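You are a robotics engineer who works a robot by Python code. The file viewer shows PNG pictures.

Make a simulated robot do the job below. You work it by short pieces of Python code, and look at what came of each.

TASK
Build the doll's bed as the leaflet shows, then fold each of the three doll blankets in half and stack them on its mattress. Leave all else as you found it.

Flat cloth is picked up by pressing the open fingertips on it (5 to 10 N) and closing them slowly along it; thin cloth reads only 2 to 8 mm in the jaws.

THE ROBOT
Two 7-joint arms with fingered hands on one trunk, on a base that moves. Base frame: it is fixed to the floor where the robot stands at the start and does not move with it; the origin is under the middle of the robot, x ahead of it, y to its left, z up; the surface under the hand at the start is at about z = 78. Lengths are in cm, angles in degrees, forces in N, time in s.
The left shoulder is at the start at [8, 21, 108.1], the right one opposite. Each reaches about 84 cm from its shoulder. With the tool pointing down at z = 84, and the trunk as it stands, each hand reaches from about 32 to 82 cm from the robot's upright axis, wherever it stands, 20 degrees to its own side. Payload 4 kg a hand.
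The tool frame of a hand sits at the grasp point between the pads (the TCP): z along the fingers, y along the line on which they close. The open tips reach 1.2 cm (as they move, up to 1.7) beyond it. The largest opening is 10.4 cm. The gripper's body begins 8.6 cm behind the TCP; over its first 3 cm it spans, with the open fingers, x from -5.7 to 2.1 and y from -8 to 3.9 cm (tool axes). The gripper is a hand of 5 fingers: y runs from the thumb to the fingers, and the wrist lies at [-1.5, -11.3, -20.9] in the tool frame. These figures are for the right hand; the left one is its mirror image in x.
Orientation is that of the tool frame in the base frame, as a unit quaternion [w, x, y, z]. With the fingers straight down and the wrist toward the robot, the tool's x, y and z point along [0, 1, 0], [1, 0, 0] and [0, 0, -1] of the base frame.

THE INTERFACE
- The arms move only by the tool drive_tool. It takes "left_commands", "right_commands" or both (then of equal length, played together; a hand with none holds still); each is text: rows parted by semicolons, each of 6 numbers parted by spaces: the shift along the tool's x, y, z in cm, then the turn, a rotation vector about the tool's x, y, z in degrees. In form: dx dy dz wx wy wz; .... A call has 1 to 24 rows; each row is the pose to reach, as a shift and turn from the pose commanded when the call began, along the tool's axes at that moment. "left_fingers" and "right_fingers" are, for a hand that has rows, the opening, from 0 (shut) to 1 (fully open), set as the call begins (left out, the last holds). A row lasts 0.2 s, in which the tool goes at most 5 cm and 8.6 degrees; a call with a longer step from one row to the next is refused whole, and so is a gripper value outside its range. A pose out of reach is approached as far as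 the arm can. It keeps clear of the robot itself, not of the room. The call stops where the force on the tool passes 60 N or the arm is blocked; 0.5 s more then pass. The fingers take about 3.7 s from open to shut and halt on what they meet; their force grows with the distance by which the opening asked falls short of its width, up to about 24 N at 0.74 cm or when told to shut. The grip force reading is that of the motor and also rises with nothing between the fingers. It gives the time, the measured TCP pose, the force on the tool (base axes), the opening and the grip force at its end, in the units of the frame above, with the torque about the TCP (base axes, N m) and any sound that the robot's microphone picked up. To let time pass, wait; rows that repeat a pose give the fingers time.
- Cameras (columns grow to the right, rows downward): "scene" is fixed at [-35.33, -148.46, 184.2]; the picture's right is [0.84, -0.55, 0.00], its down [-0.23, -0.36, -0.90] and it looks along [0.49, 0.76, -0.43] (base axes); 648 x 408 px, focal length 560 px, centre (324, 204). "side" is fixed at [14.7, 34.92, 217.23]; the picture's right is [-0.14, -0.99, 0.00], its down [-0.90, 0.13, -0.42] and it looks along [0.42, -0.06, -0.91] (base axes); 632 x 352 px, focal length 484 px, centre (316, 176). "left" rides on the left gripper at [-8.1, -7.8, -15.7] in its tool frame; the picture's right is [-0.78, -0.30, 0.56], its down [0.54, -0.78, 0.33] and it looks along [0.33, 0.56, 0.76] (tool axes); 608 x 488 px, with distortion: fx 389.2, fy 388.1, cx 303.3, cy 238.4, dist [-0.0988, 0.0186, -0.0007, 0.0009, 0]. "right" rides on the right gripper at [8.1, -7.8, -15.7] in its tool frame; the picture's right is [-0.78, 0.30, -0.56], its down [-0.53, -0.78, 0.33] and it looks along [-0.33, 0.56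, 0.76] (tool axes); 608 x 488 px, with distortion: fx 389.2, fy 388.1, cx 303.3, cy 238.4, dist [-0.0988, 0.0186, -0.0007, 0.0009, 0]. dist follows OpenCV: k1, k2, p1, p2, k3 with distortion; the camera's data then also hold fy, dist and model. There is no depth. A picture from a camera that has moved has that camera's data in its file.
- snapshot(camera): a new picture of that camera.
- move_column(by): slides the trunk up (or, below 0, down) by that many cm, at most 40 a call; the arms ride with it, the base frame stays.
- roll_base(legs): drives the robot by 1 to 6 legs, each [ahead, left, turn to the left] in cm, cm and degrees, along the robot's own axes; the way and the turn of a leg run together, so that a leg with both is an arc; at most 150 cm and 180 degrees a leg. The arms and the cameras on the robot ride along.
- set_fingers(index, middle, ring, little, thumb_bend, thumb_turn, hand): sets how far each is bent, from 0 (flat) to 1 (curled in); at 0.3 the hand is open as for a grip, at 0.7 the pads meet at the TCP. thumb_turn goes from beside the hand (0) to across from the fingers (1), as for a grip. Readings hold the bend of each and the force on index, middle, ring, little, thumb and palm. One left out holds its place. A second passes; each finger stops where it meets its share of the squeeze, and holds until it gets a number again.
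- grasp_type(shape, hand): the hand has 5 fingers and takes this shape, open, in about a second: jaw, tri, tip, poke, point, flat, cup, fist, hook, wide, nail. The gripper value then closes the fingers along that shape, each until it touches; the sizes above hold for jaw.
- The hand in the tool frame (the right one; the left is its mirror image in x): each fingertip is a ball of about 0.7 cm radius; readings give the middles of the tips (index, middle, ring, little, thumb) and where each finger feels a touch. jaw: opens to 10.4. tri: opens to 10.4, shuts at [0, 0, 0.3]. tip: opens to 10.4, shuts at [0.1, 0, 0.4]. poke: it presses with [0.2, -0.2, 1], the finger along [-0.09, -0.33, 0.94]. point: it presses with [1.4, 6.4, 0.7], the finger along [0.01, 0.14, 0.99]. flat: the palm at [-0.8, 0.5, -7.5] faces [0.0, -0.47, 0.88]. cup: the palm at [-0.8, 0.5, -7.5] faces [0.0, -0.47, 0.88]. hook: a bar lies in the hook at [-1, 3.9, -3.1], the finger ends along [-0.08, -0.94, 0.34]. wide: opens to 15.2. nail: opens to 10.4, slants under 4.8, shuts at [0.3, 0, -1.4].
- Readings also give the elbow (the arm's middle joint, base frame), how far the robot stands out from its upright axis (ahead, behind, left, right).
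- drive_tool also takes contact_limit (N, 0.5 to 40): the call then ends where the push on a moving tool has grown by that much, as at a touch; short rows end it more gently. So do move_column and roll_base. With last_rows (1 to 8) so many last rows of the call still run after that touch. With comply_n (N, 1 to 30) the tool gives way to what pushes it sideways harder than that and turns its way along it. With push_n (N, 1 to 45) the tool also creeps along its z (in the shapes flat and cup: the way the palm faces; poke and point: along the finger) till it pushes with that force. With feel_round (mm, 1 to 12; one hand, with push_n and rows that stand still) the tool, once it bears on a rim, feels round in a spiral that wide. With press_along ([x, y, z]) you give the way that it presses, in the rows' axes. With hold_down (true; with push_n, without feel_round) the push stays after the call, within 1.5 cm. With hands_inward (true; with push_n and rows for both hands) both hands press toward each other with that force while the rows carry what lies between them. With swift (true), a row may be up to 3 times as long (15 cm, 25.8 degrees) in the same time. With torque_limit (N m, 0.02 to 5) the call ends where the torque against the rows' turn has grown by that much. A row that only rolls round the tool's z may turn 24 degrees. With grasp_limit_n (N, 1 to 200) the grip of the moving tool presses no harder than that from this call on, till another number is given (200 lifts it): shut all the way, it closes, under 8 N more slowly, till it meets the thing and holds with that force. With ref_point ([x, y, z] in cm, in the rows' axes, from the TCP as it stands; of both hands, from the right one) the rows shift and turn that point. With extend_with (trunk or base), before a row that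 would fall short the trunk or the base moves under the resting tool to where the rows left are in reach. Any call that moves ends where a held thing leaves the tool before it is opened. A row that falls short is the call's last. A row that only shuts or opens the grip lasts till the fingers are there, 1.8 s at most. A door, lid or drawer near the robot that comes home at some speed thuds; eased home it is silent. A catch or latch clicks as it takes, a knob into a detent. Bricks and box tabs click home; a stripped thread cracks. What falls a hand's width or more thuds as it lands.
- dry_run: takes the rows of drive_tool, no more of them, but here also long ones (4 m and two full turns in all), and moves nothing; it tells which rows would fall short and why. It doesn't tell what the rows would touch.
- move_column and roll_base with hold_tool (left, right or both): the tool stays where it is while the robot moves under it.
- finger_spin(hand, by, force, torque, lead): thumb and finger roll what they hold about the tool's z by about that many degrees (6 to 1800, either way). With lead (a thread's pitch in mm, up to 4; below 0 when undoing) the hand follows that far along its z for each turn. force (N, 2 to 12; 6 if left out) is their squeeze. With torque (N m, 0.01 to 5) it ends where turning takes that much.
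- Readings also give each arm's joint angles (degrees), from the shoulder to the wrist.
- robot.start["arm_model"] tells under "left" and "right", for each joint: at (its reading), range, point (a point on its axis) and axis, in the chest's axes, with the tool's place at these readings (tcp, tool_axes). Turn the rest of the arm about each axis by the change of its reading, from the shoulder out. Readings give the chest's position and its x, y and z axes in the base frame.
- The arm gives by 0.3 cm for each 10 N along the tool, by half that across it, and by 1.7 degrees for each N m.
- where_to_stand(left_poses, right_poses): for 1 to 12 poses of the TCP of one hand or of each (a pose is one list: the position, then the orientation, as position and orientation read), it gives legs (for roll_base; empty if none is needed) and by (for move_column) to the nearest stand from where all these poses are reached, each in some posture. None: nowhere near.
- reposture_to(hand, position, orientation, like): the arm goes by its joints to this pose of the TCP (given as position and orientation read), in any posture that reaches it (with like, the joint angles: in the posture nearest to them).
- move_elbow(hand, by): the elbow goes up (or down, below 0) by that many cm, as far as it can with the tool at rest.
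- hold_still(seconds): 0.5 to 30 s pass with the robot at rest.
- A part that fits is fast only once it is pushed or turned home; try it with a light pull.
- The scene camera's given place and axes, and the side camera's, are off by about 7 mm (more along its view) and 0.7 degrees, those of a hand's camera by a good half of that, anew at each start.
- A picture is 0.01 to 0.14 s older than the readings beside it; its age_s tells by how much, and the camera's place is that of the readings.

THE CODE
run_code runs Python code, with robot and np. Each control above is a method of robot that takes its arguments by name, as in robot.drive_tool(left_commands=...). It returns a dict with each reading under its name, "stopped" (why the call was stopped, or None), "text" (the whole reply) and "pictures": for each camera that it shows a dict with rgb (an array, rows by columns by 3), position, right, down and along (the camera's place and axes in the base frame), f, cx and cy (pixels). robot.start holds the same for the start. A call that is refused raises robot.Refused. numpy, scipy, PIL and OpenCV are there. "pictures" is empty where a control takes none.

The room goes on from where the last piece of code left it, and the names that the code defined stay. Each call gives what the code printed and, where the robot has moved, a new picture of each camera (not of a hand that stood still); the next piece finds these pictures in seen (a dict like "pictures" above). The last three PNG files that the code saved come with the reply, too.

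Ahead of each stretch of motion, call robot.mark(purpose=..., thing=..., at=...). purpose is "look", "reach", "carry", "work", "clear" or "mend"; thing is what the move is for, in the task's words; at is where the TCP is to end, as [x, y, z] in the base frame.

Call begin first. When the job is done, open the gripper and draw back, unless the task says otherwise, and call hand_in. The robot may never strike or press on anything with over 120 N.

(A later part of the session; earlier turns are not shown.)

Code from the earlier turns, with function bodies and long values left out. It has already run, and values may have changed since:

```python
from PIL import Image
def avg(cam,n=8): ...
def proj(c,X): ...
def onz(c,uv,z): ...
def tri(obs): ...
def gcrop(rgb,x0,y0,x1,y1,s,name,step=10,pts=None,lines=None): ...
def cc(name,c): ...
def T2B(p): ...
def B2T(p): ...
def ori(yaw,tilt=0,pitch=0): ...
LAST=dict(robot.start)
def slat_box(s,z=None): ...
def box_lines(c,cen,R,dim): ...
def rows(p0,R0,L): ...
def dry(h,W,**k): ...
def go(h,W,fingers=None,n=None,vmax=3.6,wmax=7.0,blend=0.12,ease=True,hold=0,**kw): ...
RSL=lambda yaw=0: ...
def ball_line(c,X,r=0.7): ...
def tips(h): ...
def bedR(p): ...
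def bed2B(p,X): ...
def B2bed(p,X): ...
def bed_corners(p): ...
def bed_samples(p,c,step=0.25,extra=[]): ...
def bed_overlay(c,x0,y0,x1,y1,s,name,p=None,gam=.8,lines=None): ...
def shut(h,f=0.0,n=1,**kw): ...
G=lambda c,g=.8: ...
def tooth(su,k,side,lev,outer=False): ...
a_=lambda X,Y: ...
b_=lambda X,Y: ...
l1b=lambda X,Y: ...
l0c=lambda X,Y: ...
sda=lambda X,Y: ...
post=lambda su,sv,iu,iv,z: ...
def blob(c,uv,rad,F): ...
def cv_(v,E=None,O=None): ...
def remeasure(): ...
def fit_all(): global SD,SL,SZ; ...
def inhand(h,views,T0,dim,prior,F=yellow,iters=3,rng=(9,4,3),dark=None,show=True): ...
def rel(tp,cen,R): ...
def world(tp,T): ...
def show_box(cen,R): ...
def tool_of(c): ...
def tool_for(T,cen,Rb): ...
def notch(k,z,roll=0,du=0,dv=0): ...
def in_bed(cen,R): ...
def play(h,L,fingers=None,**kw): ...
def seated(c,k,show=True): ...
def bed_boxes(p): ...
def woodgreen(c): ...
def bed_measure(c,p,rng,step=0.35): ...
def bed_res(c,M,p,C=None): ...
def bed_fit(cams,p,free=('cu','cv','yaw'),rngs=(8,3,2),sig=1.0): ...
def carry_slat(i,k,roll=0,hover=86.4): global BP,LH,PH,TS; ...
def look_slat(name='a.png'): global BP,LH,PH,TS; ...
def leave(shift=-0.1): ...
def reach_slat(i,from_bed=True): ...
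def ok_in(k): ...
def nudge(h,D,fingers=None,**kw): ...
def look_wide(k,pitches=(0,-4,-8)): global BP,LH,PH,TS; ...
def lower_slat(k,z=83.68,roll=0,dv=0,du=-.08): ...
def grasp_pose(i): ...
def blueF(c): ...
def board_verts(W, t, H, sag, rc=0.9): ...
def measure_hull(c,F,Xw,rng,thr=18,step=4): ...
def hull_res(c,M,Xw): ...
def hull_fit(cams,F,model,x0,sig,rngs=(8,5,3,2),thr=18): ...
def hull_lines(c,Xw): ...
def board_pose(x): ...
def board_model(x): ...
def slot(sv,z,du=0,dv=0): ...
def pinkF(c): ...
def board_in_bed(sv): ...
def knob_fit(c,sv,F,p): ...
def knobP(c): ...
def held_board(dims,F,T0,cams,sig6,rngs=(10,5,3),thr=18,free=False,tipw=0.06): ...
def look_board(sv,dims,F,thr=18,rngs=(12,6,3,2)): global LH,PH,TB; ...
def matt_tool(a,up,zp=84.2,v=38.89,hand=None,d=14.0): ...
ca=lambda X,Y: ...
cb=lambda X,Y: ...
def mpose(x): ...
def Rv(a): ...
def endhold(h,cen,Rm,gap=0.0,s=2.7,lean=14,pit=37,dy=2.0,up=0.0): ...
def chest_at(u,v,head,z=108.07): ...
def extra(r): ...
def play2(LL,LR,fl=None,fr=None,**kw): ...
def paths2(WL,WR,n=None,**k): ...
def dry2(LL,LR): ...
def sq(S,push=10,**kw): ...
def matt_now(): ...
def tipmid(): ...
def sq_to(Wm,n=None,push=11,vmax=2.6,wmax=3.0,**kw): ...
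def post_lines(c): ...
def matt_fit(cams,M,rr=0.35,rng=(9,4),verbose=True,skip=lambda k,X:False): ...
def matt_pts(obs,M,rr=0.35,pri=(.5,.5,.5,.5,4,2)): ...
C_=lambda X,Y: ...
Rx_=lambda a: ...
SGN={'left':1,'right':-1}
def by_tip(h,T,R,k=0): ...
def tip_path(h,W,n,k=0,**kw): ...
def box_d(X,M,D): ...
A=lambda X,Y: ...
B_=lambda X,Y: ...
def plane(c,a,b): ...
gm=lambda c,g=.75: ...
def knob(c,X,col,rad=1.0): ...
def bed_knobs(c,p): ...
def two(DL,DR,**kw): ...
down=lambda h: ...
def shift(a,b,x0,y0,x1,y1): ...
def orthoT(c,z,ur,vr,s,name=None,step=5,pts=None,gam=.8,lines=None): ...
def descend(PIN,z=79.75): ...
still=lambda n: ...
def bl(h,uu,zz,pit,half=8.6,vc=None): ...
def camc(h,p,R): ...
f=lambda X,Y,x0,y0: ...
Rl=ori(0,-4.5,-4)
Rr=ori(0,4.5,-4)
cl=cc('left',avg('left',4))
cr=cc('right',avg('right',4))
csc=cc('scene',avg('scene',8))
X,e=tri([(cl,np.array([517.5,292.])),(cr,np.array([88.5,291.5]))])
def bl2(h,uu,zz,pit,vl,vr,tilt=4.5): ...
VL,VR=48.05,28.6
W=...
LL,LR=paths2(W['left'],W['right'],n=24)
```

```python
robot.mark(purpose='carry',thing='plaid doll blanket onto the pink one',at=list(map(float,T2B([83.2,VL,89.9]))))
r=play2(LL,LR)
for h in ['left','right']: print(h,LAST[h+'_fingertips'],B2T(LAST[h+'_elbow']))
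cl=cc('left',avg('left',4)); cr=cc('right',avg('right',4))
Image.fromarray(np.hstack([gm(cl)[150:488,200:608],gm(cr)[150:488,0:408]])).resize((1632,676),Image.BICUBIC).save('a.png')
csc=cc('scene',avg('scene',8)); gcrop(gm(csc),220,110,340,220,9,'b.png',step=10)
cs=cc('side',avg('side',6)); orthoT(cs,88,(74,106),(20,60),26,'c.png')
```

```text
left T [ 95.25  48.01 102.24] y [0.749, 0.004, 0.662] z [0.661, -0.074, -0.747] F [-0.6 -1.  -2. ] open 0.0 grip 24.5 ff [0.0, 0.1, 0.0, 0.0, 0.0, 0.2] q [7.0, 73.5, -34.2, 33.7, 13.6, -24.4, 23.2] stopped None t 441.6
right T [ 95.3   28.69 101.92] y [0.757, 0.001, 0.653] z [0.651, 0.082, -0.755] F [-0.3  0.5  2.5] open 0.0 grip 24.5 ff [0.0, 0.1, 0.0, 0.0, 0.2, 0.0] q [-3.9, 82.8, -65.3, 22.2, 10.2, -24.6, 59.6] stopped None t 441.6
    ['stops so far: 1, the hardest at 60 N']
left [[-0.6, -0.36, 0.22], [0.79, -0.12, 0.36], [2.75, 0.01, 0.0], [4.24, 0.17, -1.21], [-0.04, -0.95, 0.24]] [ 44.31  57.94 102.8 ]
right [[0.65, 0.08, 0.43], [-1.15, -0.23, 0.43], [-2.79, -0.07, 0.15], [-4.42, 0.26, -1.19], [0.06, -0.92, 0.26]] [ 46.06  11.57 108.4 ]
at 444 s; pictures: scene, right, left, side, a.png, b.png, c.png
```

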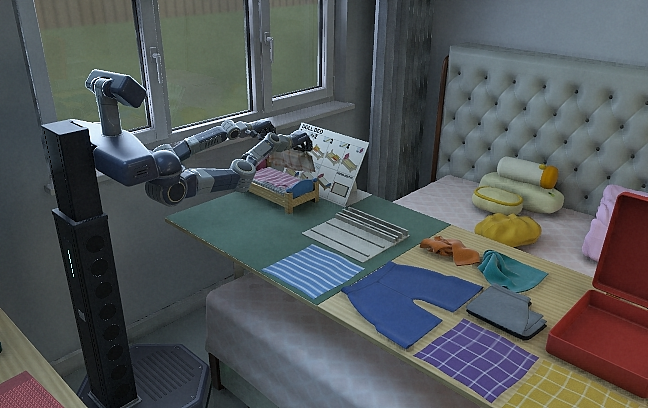

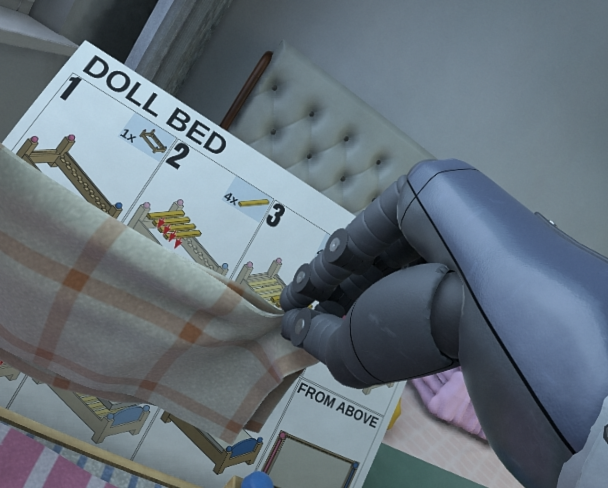

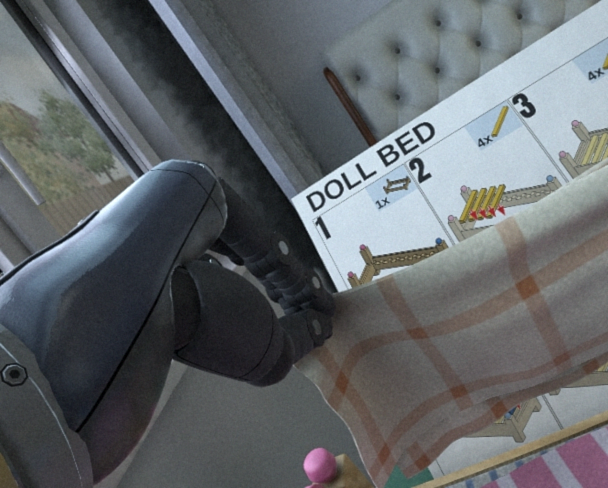

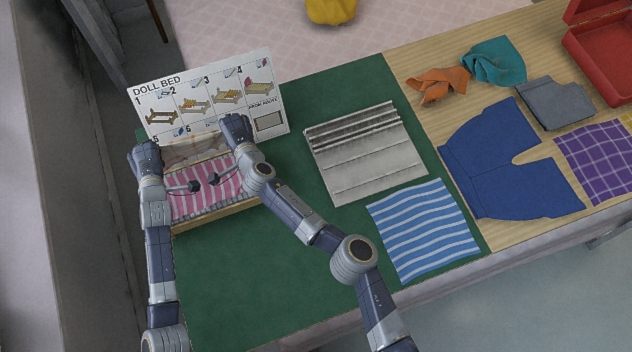

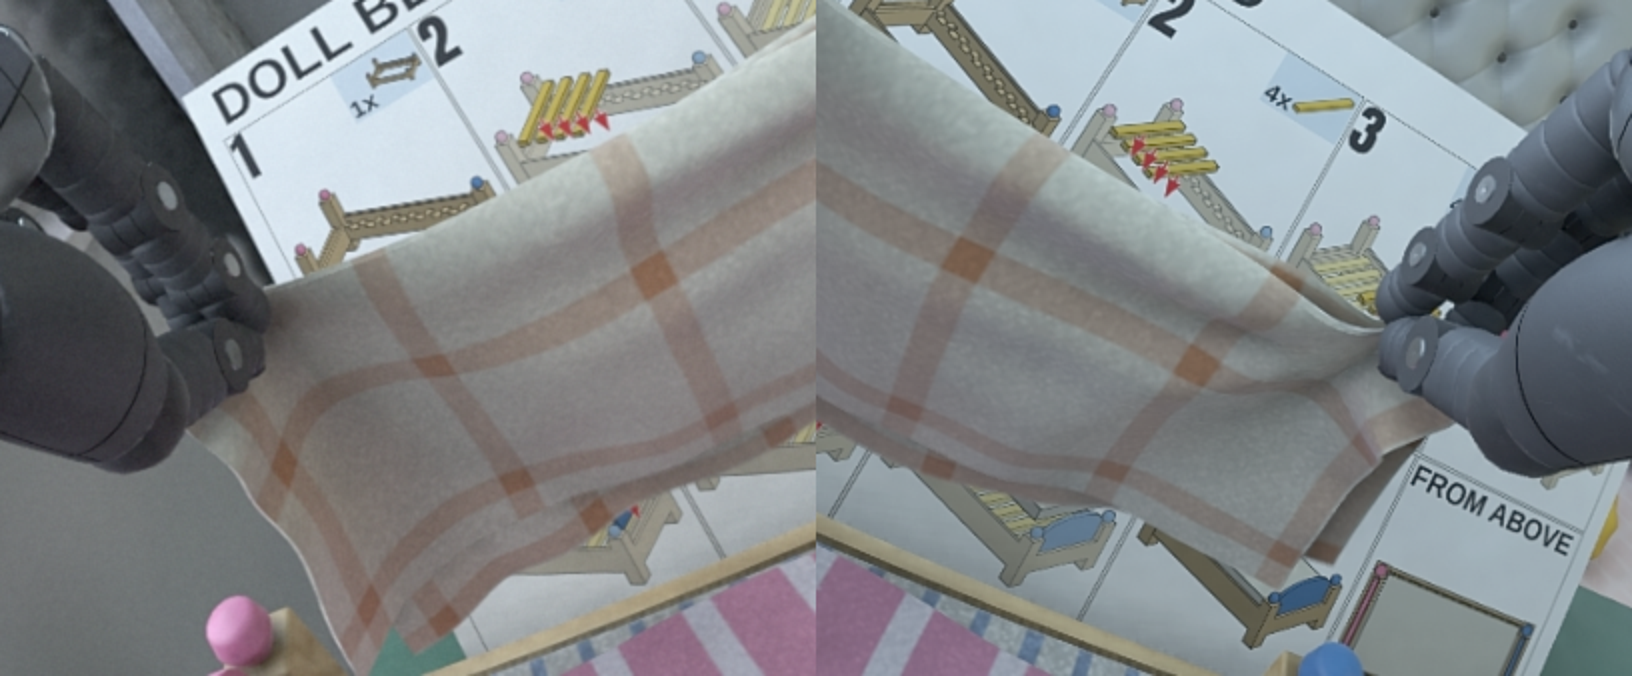

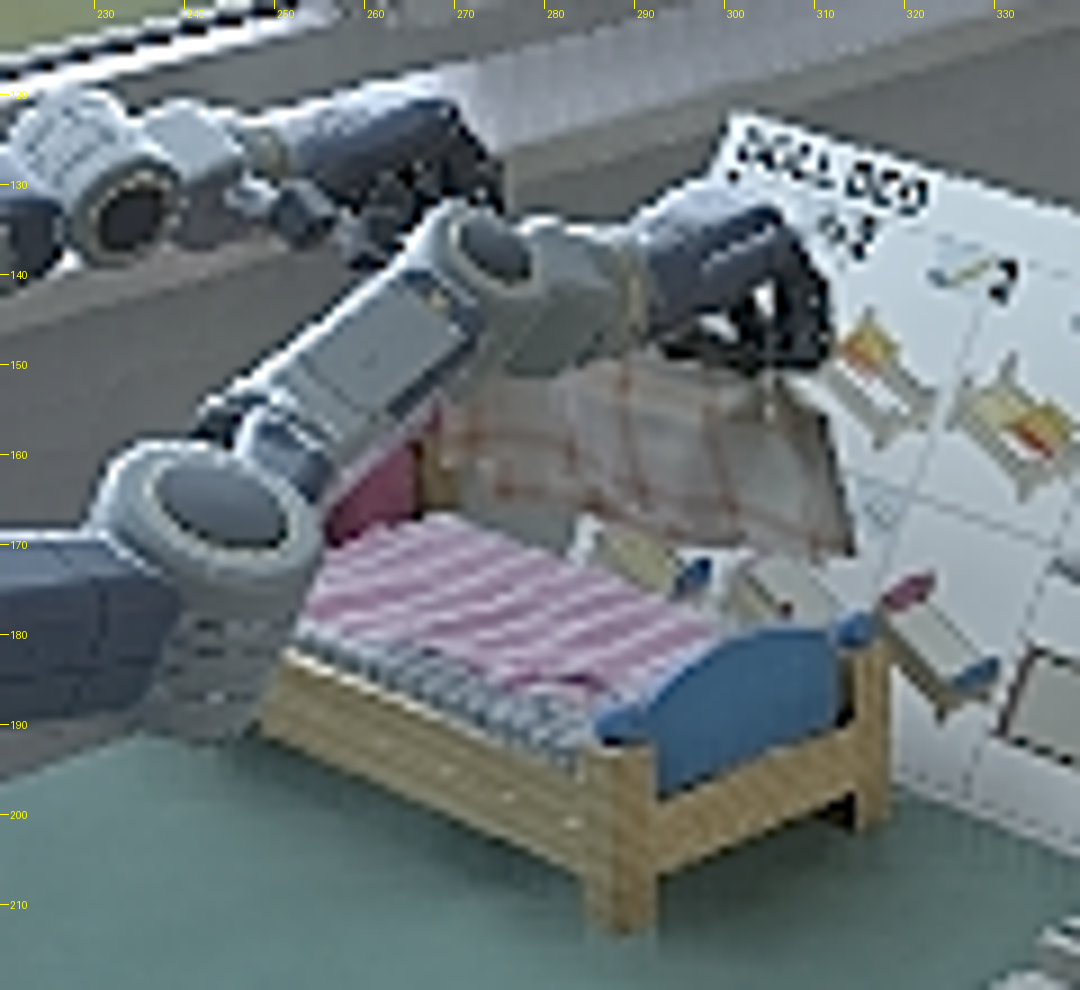

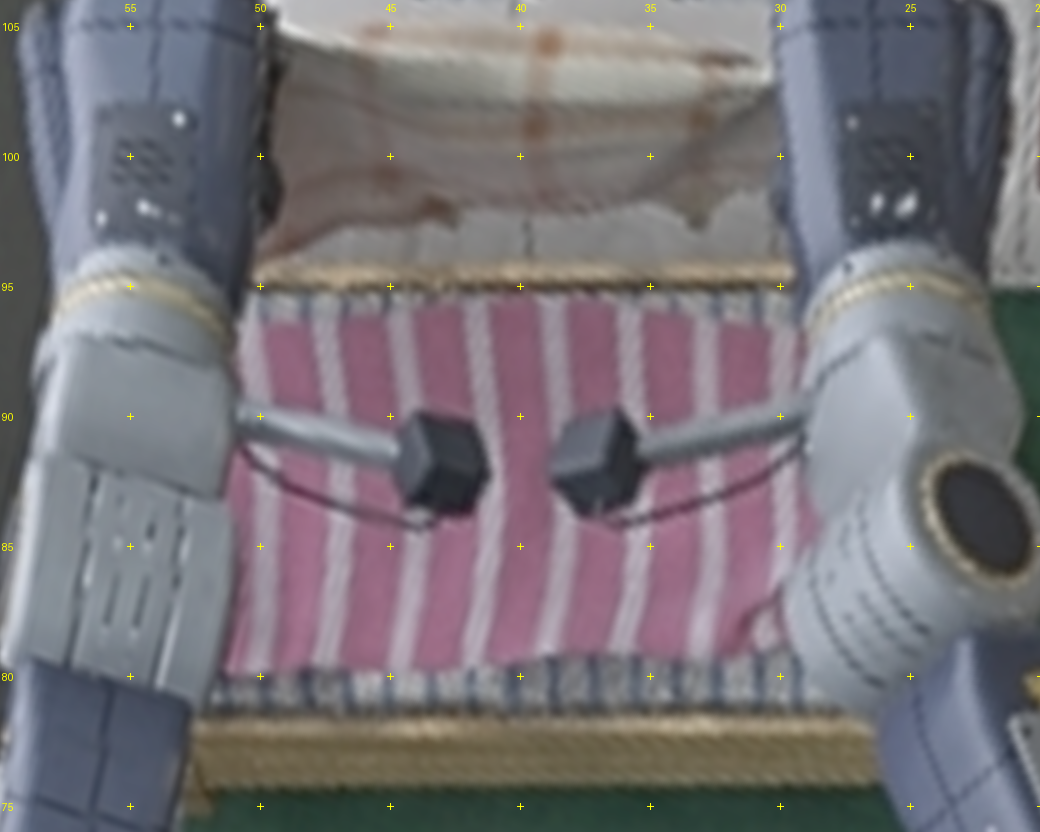

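```python
A=np.array
for nm,obs in [('near c3',[(cl,A([562,359.5])),(cr,A([43,354.5]))]),('far c3',[(cl,A([589.5,365.5])),(cr,A([59,382.5]))]),
 ('near right',[(cr,A([232.5,443.5])),(csc,A([309.7,170.9]))]),('far right',[(cr,A([259,430.5])),(csc,A([314.6,171.3]))]),
 ('far c2',[(cl,A([497.5,407])),(cs,proj(cs,T2B([98,43.2,88]))[0])]),('near c2',[(cl,A([457.5,391.5])),(cs,proj(cs,T2B([99.3,45.1,88]))[0])]),
 ('far left',[(cl,A([407,474.5])),(cs,proj(cs,T2B([96,49.3,88]))[0])]),
 ('7,3',[(cl,A([526.5,288])),(cr,A([75.5,279.5]))])]:
    X,e=tri(obs); print(nm,B2T(X),e)
print('near left',[B2T(onz(cl,np.array([[379,488.]]),z)[0]) for z in (89,90,91)])
```

```text
near c3 [96.54 38.65 91.36] [0.01, 0.01]
far c3 [97.42 37.3  89.14] [0.07, 0.07]
near right [96.51 26.56 91.33] [0.25, 0.25]
far right [98.06 24.84 91.37] [0.03, 0.03]
far c2 [97.14 43.08 89.47] [0.02, 0.02]
near c2 [96.9  44.61 92.03] [0.03, 0.03]
far left [94.54 49.11 90.23] [0.22, 0.22]
7,3 [95.7  38.71 97.18] [0.01, 0.01]
near left [array([95.14, 51.74, 89.  ]), array([94.3 , 51.22, 90.  ]), array([93.47, 50.7 , 91.  ])]
at 444 s; pictures: none, as the robot has not moved
```

```python
W={h:[bl2(h,94.6,100.3,-41.5,48.4,28.95),bl2(h,93.4,98.9,-42,48.45,29.0),bl2(h,89.3,95.3,-45,48.35,28.9)] for h in ['left','right']}
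LL,LR=paths2(W['left'],W['right'],n=11)
r=play2(LL,LR)
cl=cc('left',avg('left',4)); cr=cc('right',avg('right',4))
Image.fromarray(np.hstack([gm(cl)[100:488,200:608],gm(cr)[100:488,0:408]])).resize((1632,776),Image.BICUBIC).save('a.png')
csc=cc('scene',avg('scene',8)); gcrop(gm(csc),220,110,340,220,9,'b.png',step=10)
cs=cc('side',avg('side',6)); orthoT(cs,87.6,(74,106),(20,60),26,'c.png')
```

```text
left T [89.25 48.45 95.33] y [0.708, 0.001, 0.707] z [0.704, -0.082, -0.705] F [-2.5 -0.7 -1.3] open 0.0 grip 24.3 ff [0.1, 0.0, 0.0, 0.0, 0.0, 0.0] q [12.4, 52.8, -31.0, 56.4, -0.6, -23.5, 28.5] stopped None t 449.8
right T [89.28 28.81 95.28] y [0.705, 0.001, 0.71] z [0.707, 0.075, -0.703] F [0.9 1.5 0.3] open 0.0 grip 23.6 ff [0.0, 0.1, 0.1, 0.0, 0.0, 0.0] q [7.5, 68.4, -70.6, 49.0, -16.2, -34.9, 83.0] stopped None t 449.8
    ['stops so far: 1, the hardest at 60 N']
at 451 s; pictures: scene, right, left, side, a.png, b.png, c.png
```

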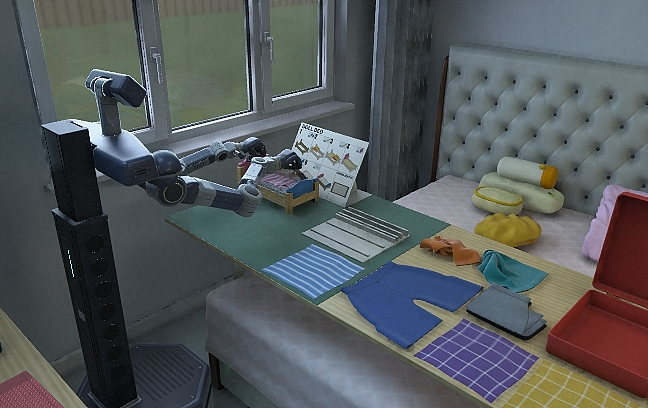

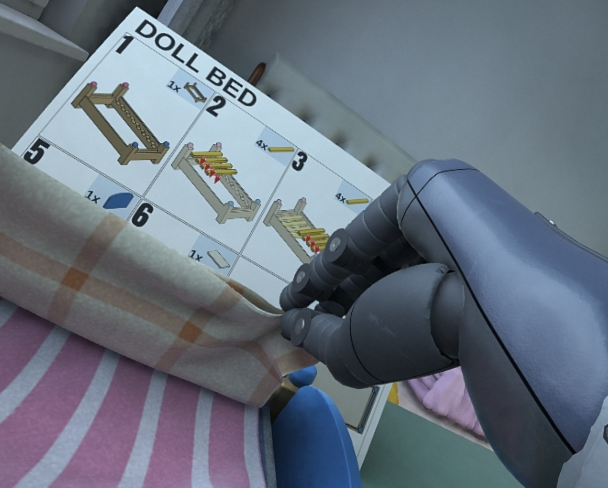

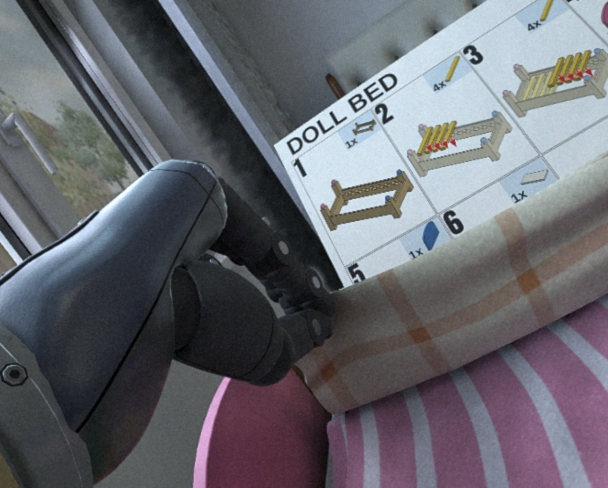

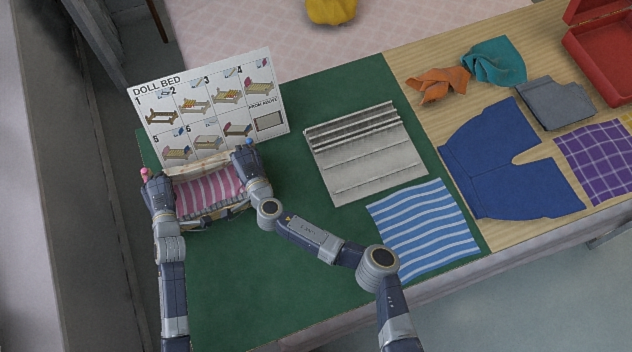

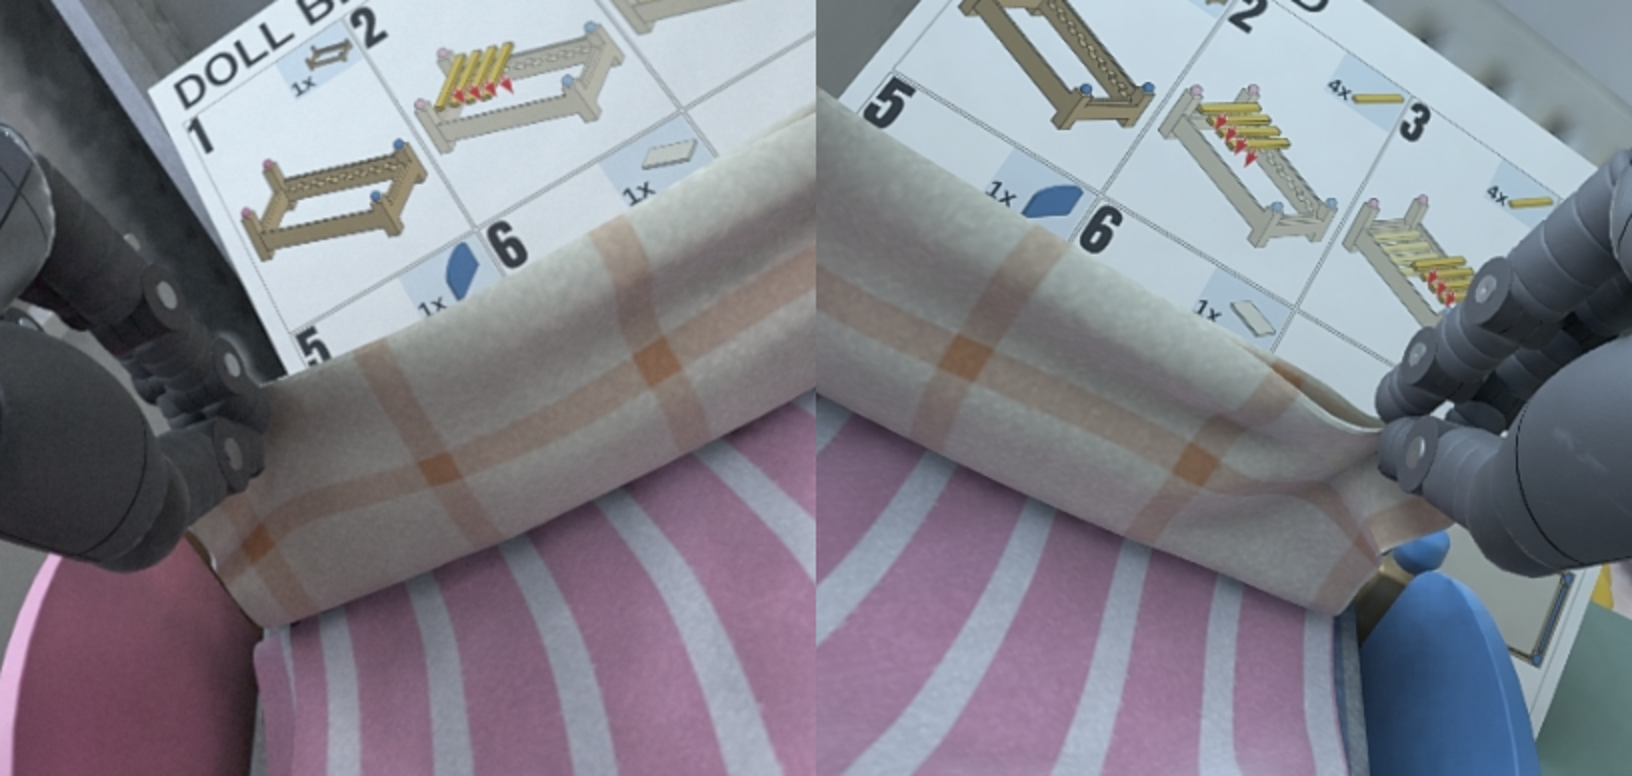

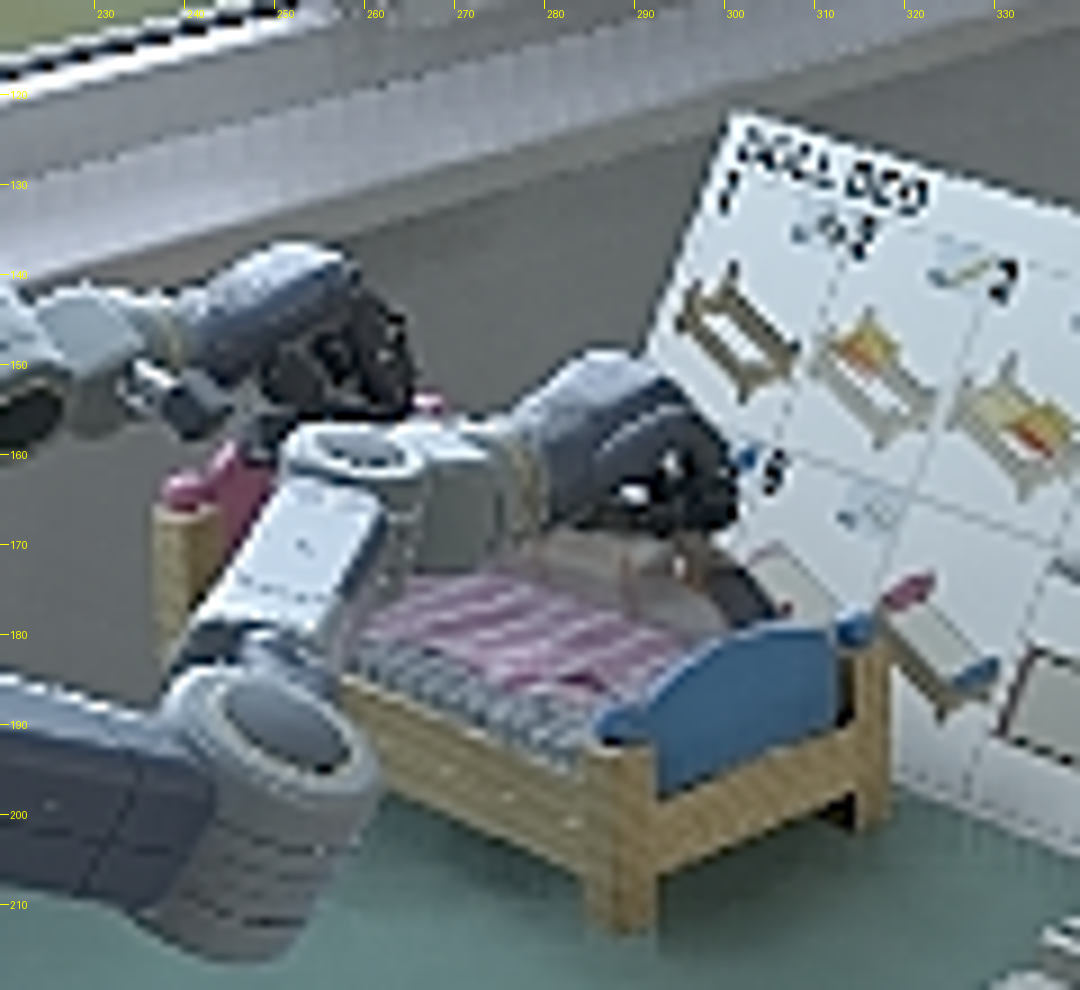

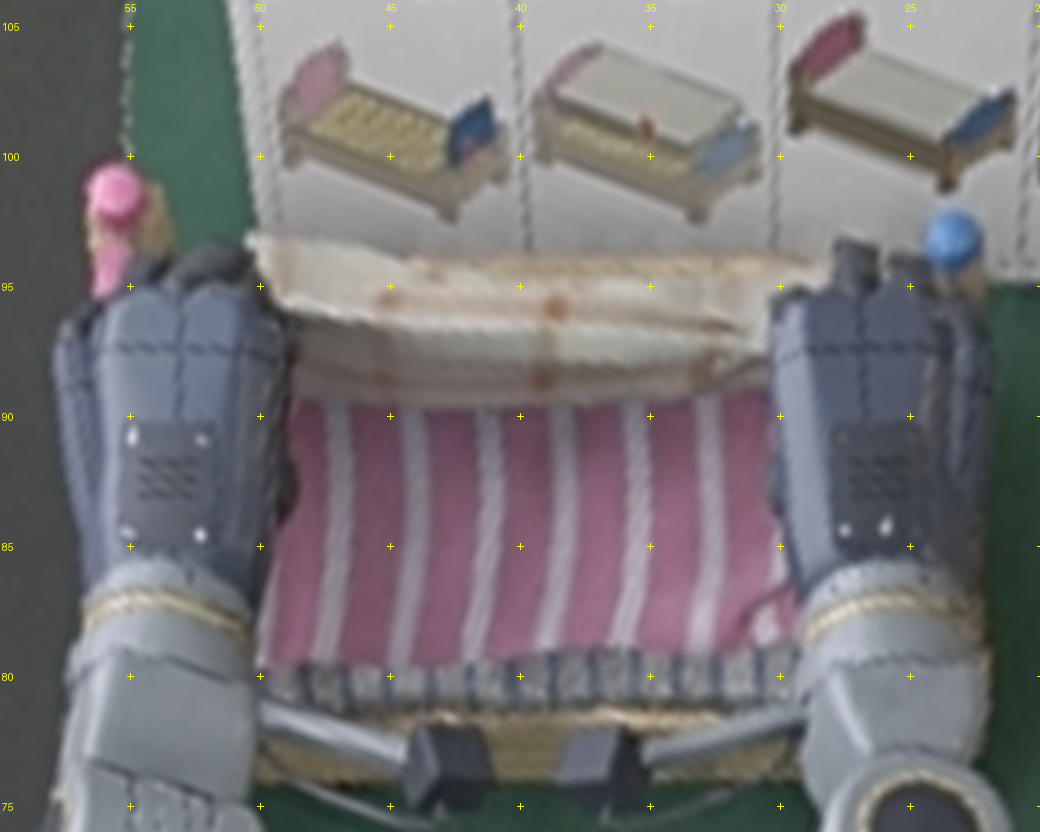

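```python
W={h:[bl2(h,84.6,91.6,-48,48.2,28.8),bl2(h,81.9,89.8,-52,48.1,28.7)] for h in ['left','right']}
LL,LR=paths2(W['left'],W['right'],n=10)
r=play2(LL,LR)
cl=cc('left',avg('left',4)); cr=cc('right',avg('right',4))
Image.fromarray(np.hstack([gm(cl)[100:488,200:608],gm(cr)[100:488,0:408]])).resize((1632,776),Image.BICUBIC).save('a.png')
csc=cc('scene',avg('scene',8)); gcrop(gm(csc),220,130,340,220,9,'b.png',step=10)
cs=cc('side',avg('side',6)); orthoT(cs,87.8,(74,102),(20,58),26,'c.png')
```

```text
left T [81.85 48.13 89.85] y [0.617, -0.005, 0.787] z [0.784, -0.076, -0.616] F [ 0.8 -0.9 -1.9] open 0.0 grip 24.4 ff [0.1, 0.1, 0.0, 0.1, 0.0, 0.1] q [11.8, 30.9, -23.0, 72.6, -18.3, -13.8, 31.9] stopped None t 454.1
right T [81.84 28.78 89.81] y [0.621, 0.0, 0.784] z [0.782, 0.077, -0.619] F [3.2 1.3 2.6] open 0.0 grip 24.2 ff [0.0, 0.0, 0.1, 0.0, 0.0, 0.0] q [16.0, 52.6, -74.6, 66.1, -41.6, -42.5, 96.0] stopped None t 454.1
    ['stops so far: 1, the hardest at 60 N']
at 454 s; pictures: scene, right, left, side, a.png, b.png, c.png
```

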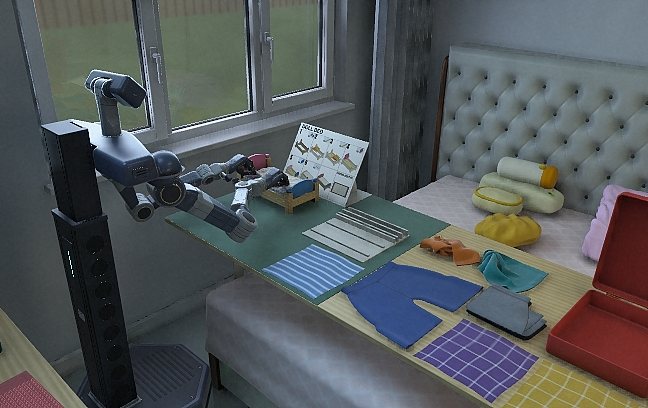

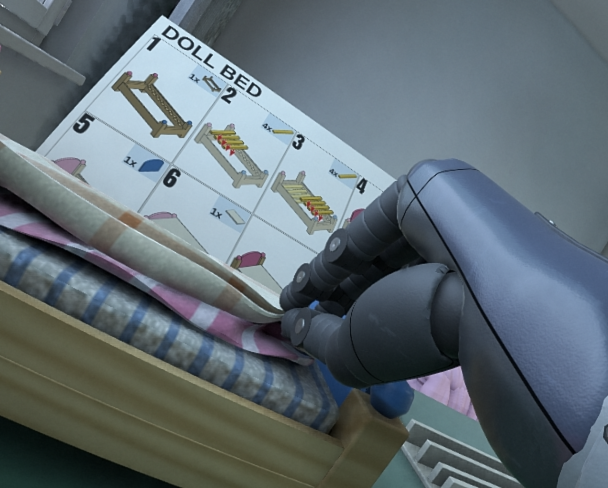

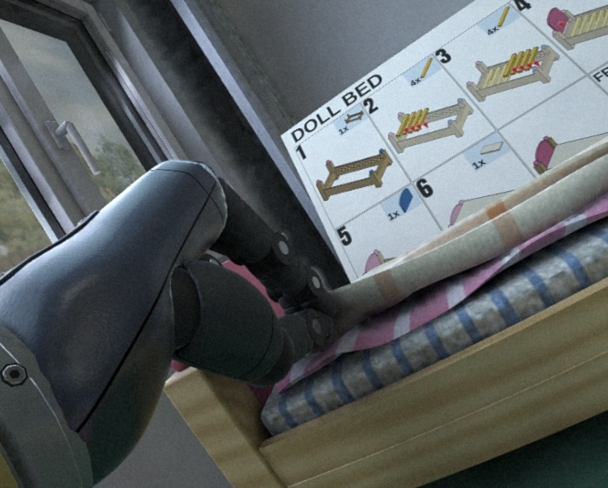

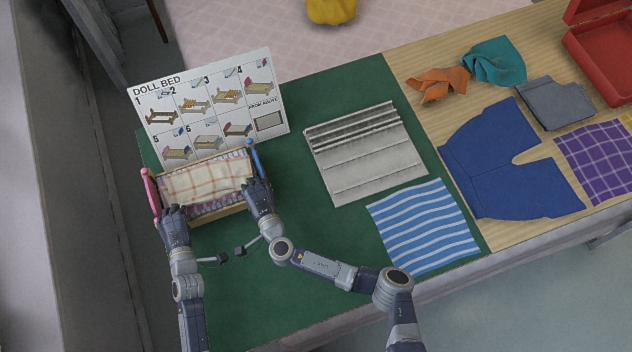

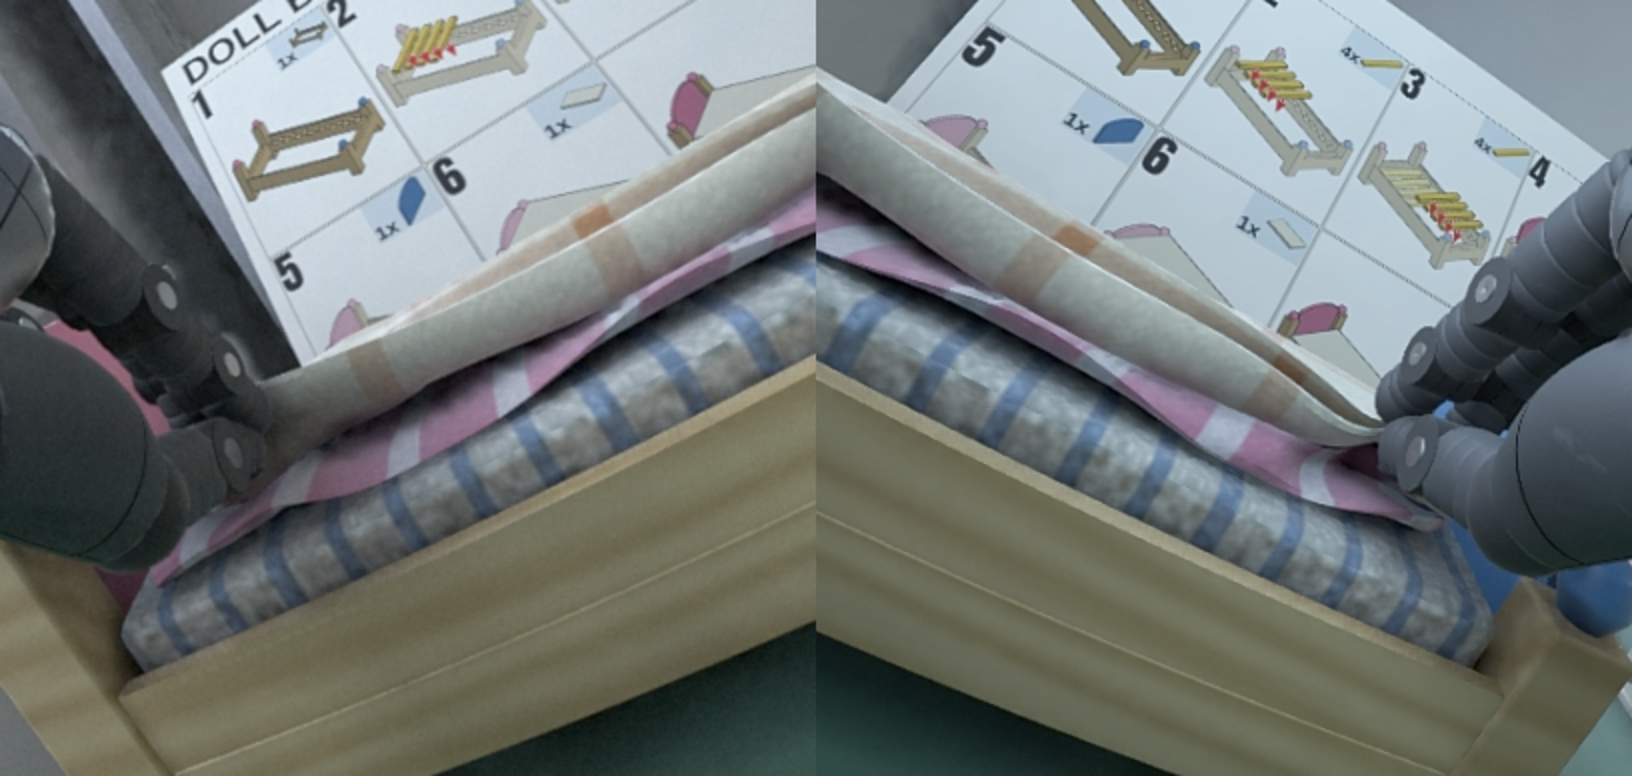

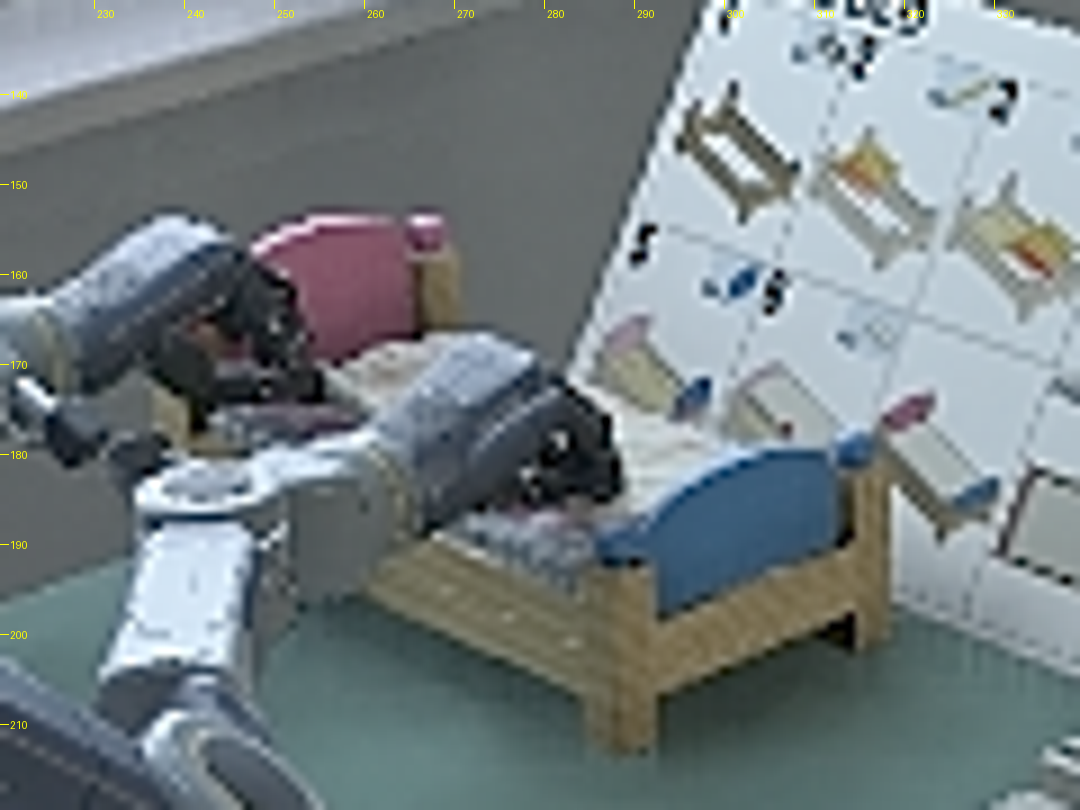

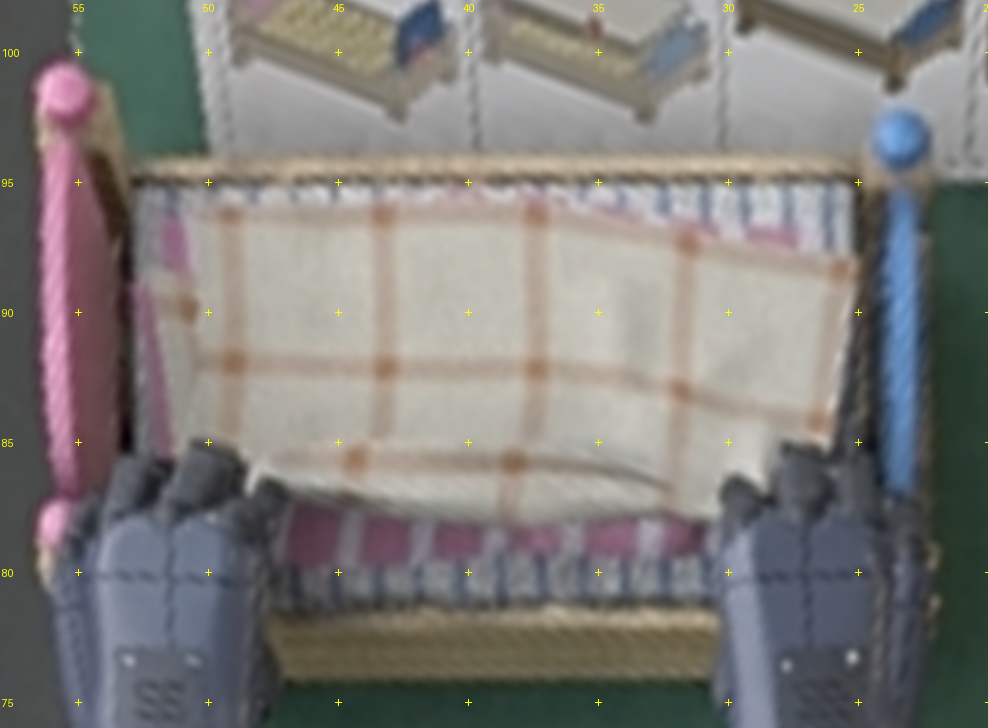

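```python
robot.mark(purpose='clear',thing='plaid doll blanket',at=list(map(float,T2B([75.5,47.7,92]))))
r=play2(*still(1),0.19,0.19)
DL=[[-.3,0,.2],[-1.2,-.1,.35],[-2.5,-.25,.5],[-4,-.35,.9],[-5.3,-.4,1.6],[-6,-.4,2.1]]
DR=[[a,-b*0.3,c] for a,b,c in DL]
r=two(DL,DR)
cl=cc('left',avg('left',4)); cr=cc('right',avg('right',4))
Image.fromarray(np.hstack([gm(cl)[100:488,200:608],gm(cr)[100:488,0:408]])).resize((1632,776),Image.BICUBIC).save('a.png')
csc=cc('scene',avg('scene',8)); gcrop(gm(csc),220,130,340,220,9,'b.png',step=10)
cs=cc('side',avg('side',6)); orthoT(cs,87.8,(74,102),(20,58),26,'c.png')
```

```text
left T [81.85 48.13 89.85] y [0.615, -0.004, 0.788] z [0.786, -0.076, -0.614] F [ 0.5 -0.7 -1.8] open 2.09 grip 0.1 ff [0.1, 0.0, 0.0, 0.1, 0.0, 0.0] q [11.8, 30.9, -23.0, 72.6, -18.3, -13.8, 31.9] stopped None t 455.3
right T [81.85 28.76 89.81] y [0.62, 0.001, 0.785] z [0.783, 0.075, -0.618] F [3.1 1.4 2.7] open 1.97 grip 0.1 ff [0.1, 0.0, 0.1, 0.0, 0.1, 0.0] q [16.0, 52.6, -74.6, 66.1, -41.6, -42.5, 95.9] stopped None t 455.3
    ['stops so far: 1, the hardest at 60 N']
left T [75.87 47.7  91.88] y [0.617, -0.005, 0.787] z [0.784, -0.076, -0.616] F [-0.5 -0.4 -2.2] open 2.09 grip 0.0 ff [0.1, 0.0, 0.1, 0.0, 0.0, 0.1] q [19.5, 22.3, -30.8, 89.4, -15.3, -21.4, 28.1] stopped None t 457.1
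right T [75.87 28.81 91.87] y [0.621, -0.001, 0.784] z [0.782, 0.076, -0.619] F [1.7 2.3 0.5] open 1.97 grip 0.1 ff [0.0, 0.0, 0.1, 0.2, 0.0, 0.2] q [23.4, 47.8, -78.3, 83.2, -38.6, -50.4, 86.6] stopped None t 457.1
    ['stops so far: 1, the hardest at 60 N']
at 457 s; pictures: scene, right, left, side, a.png, b.png, c.png
```

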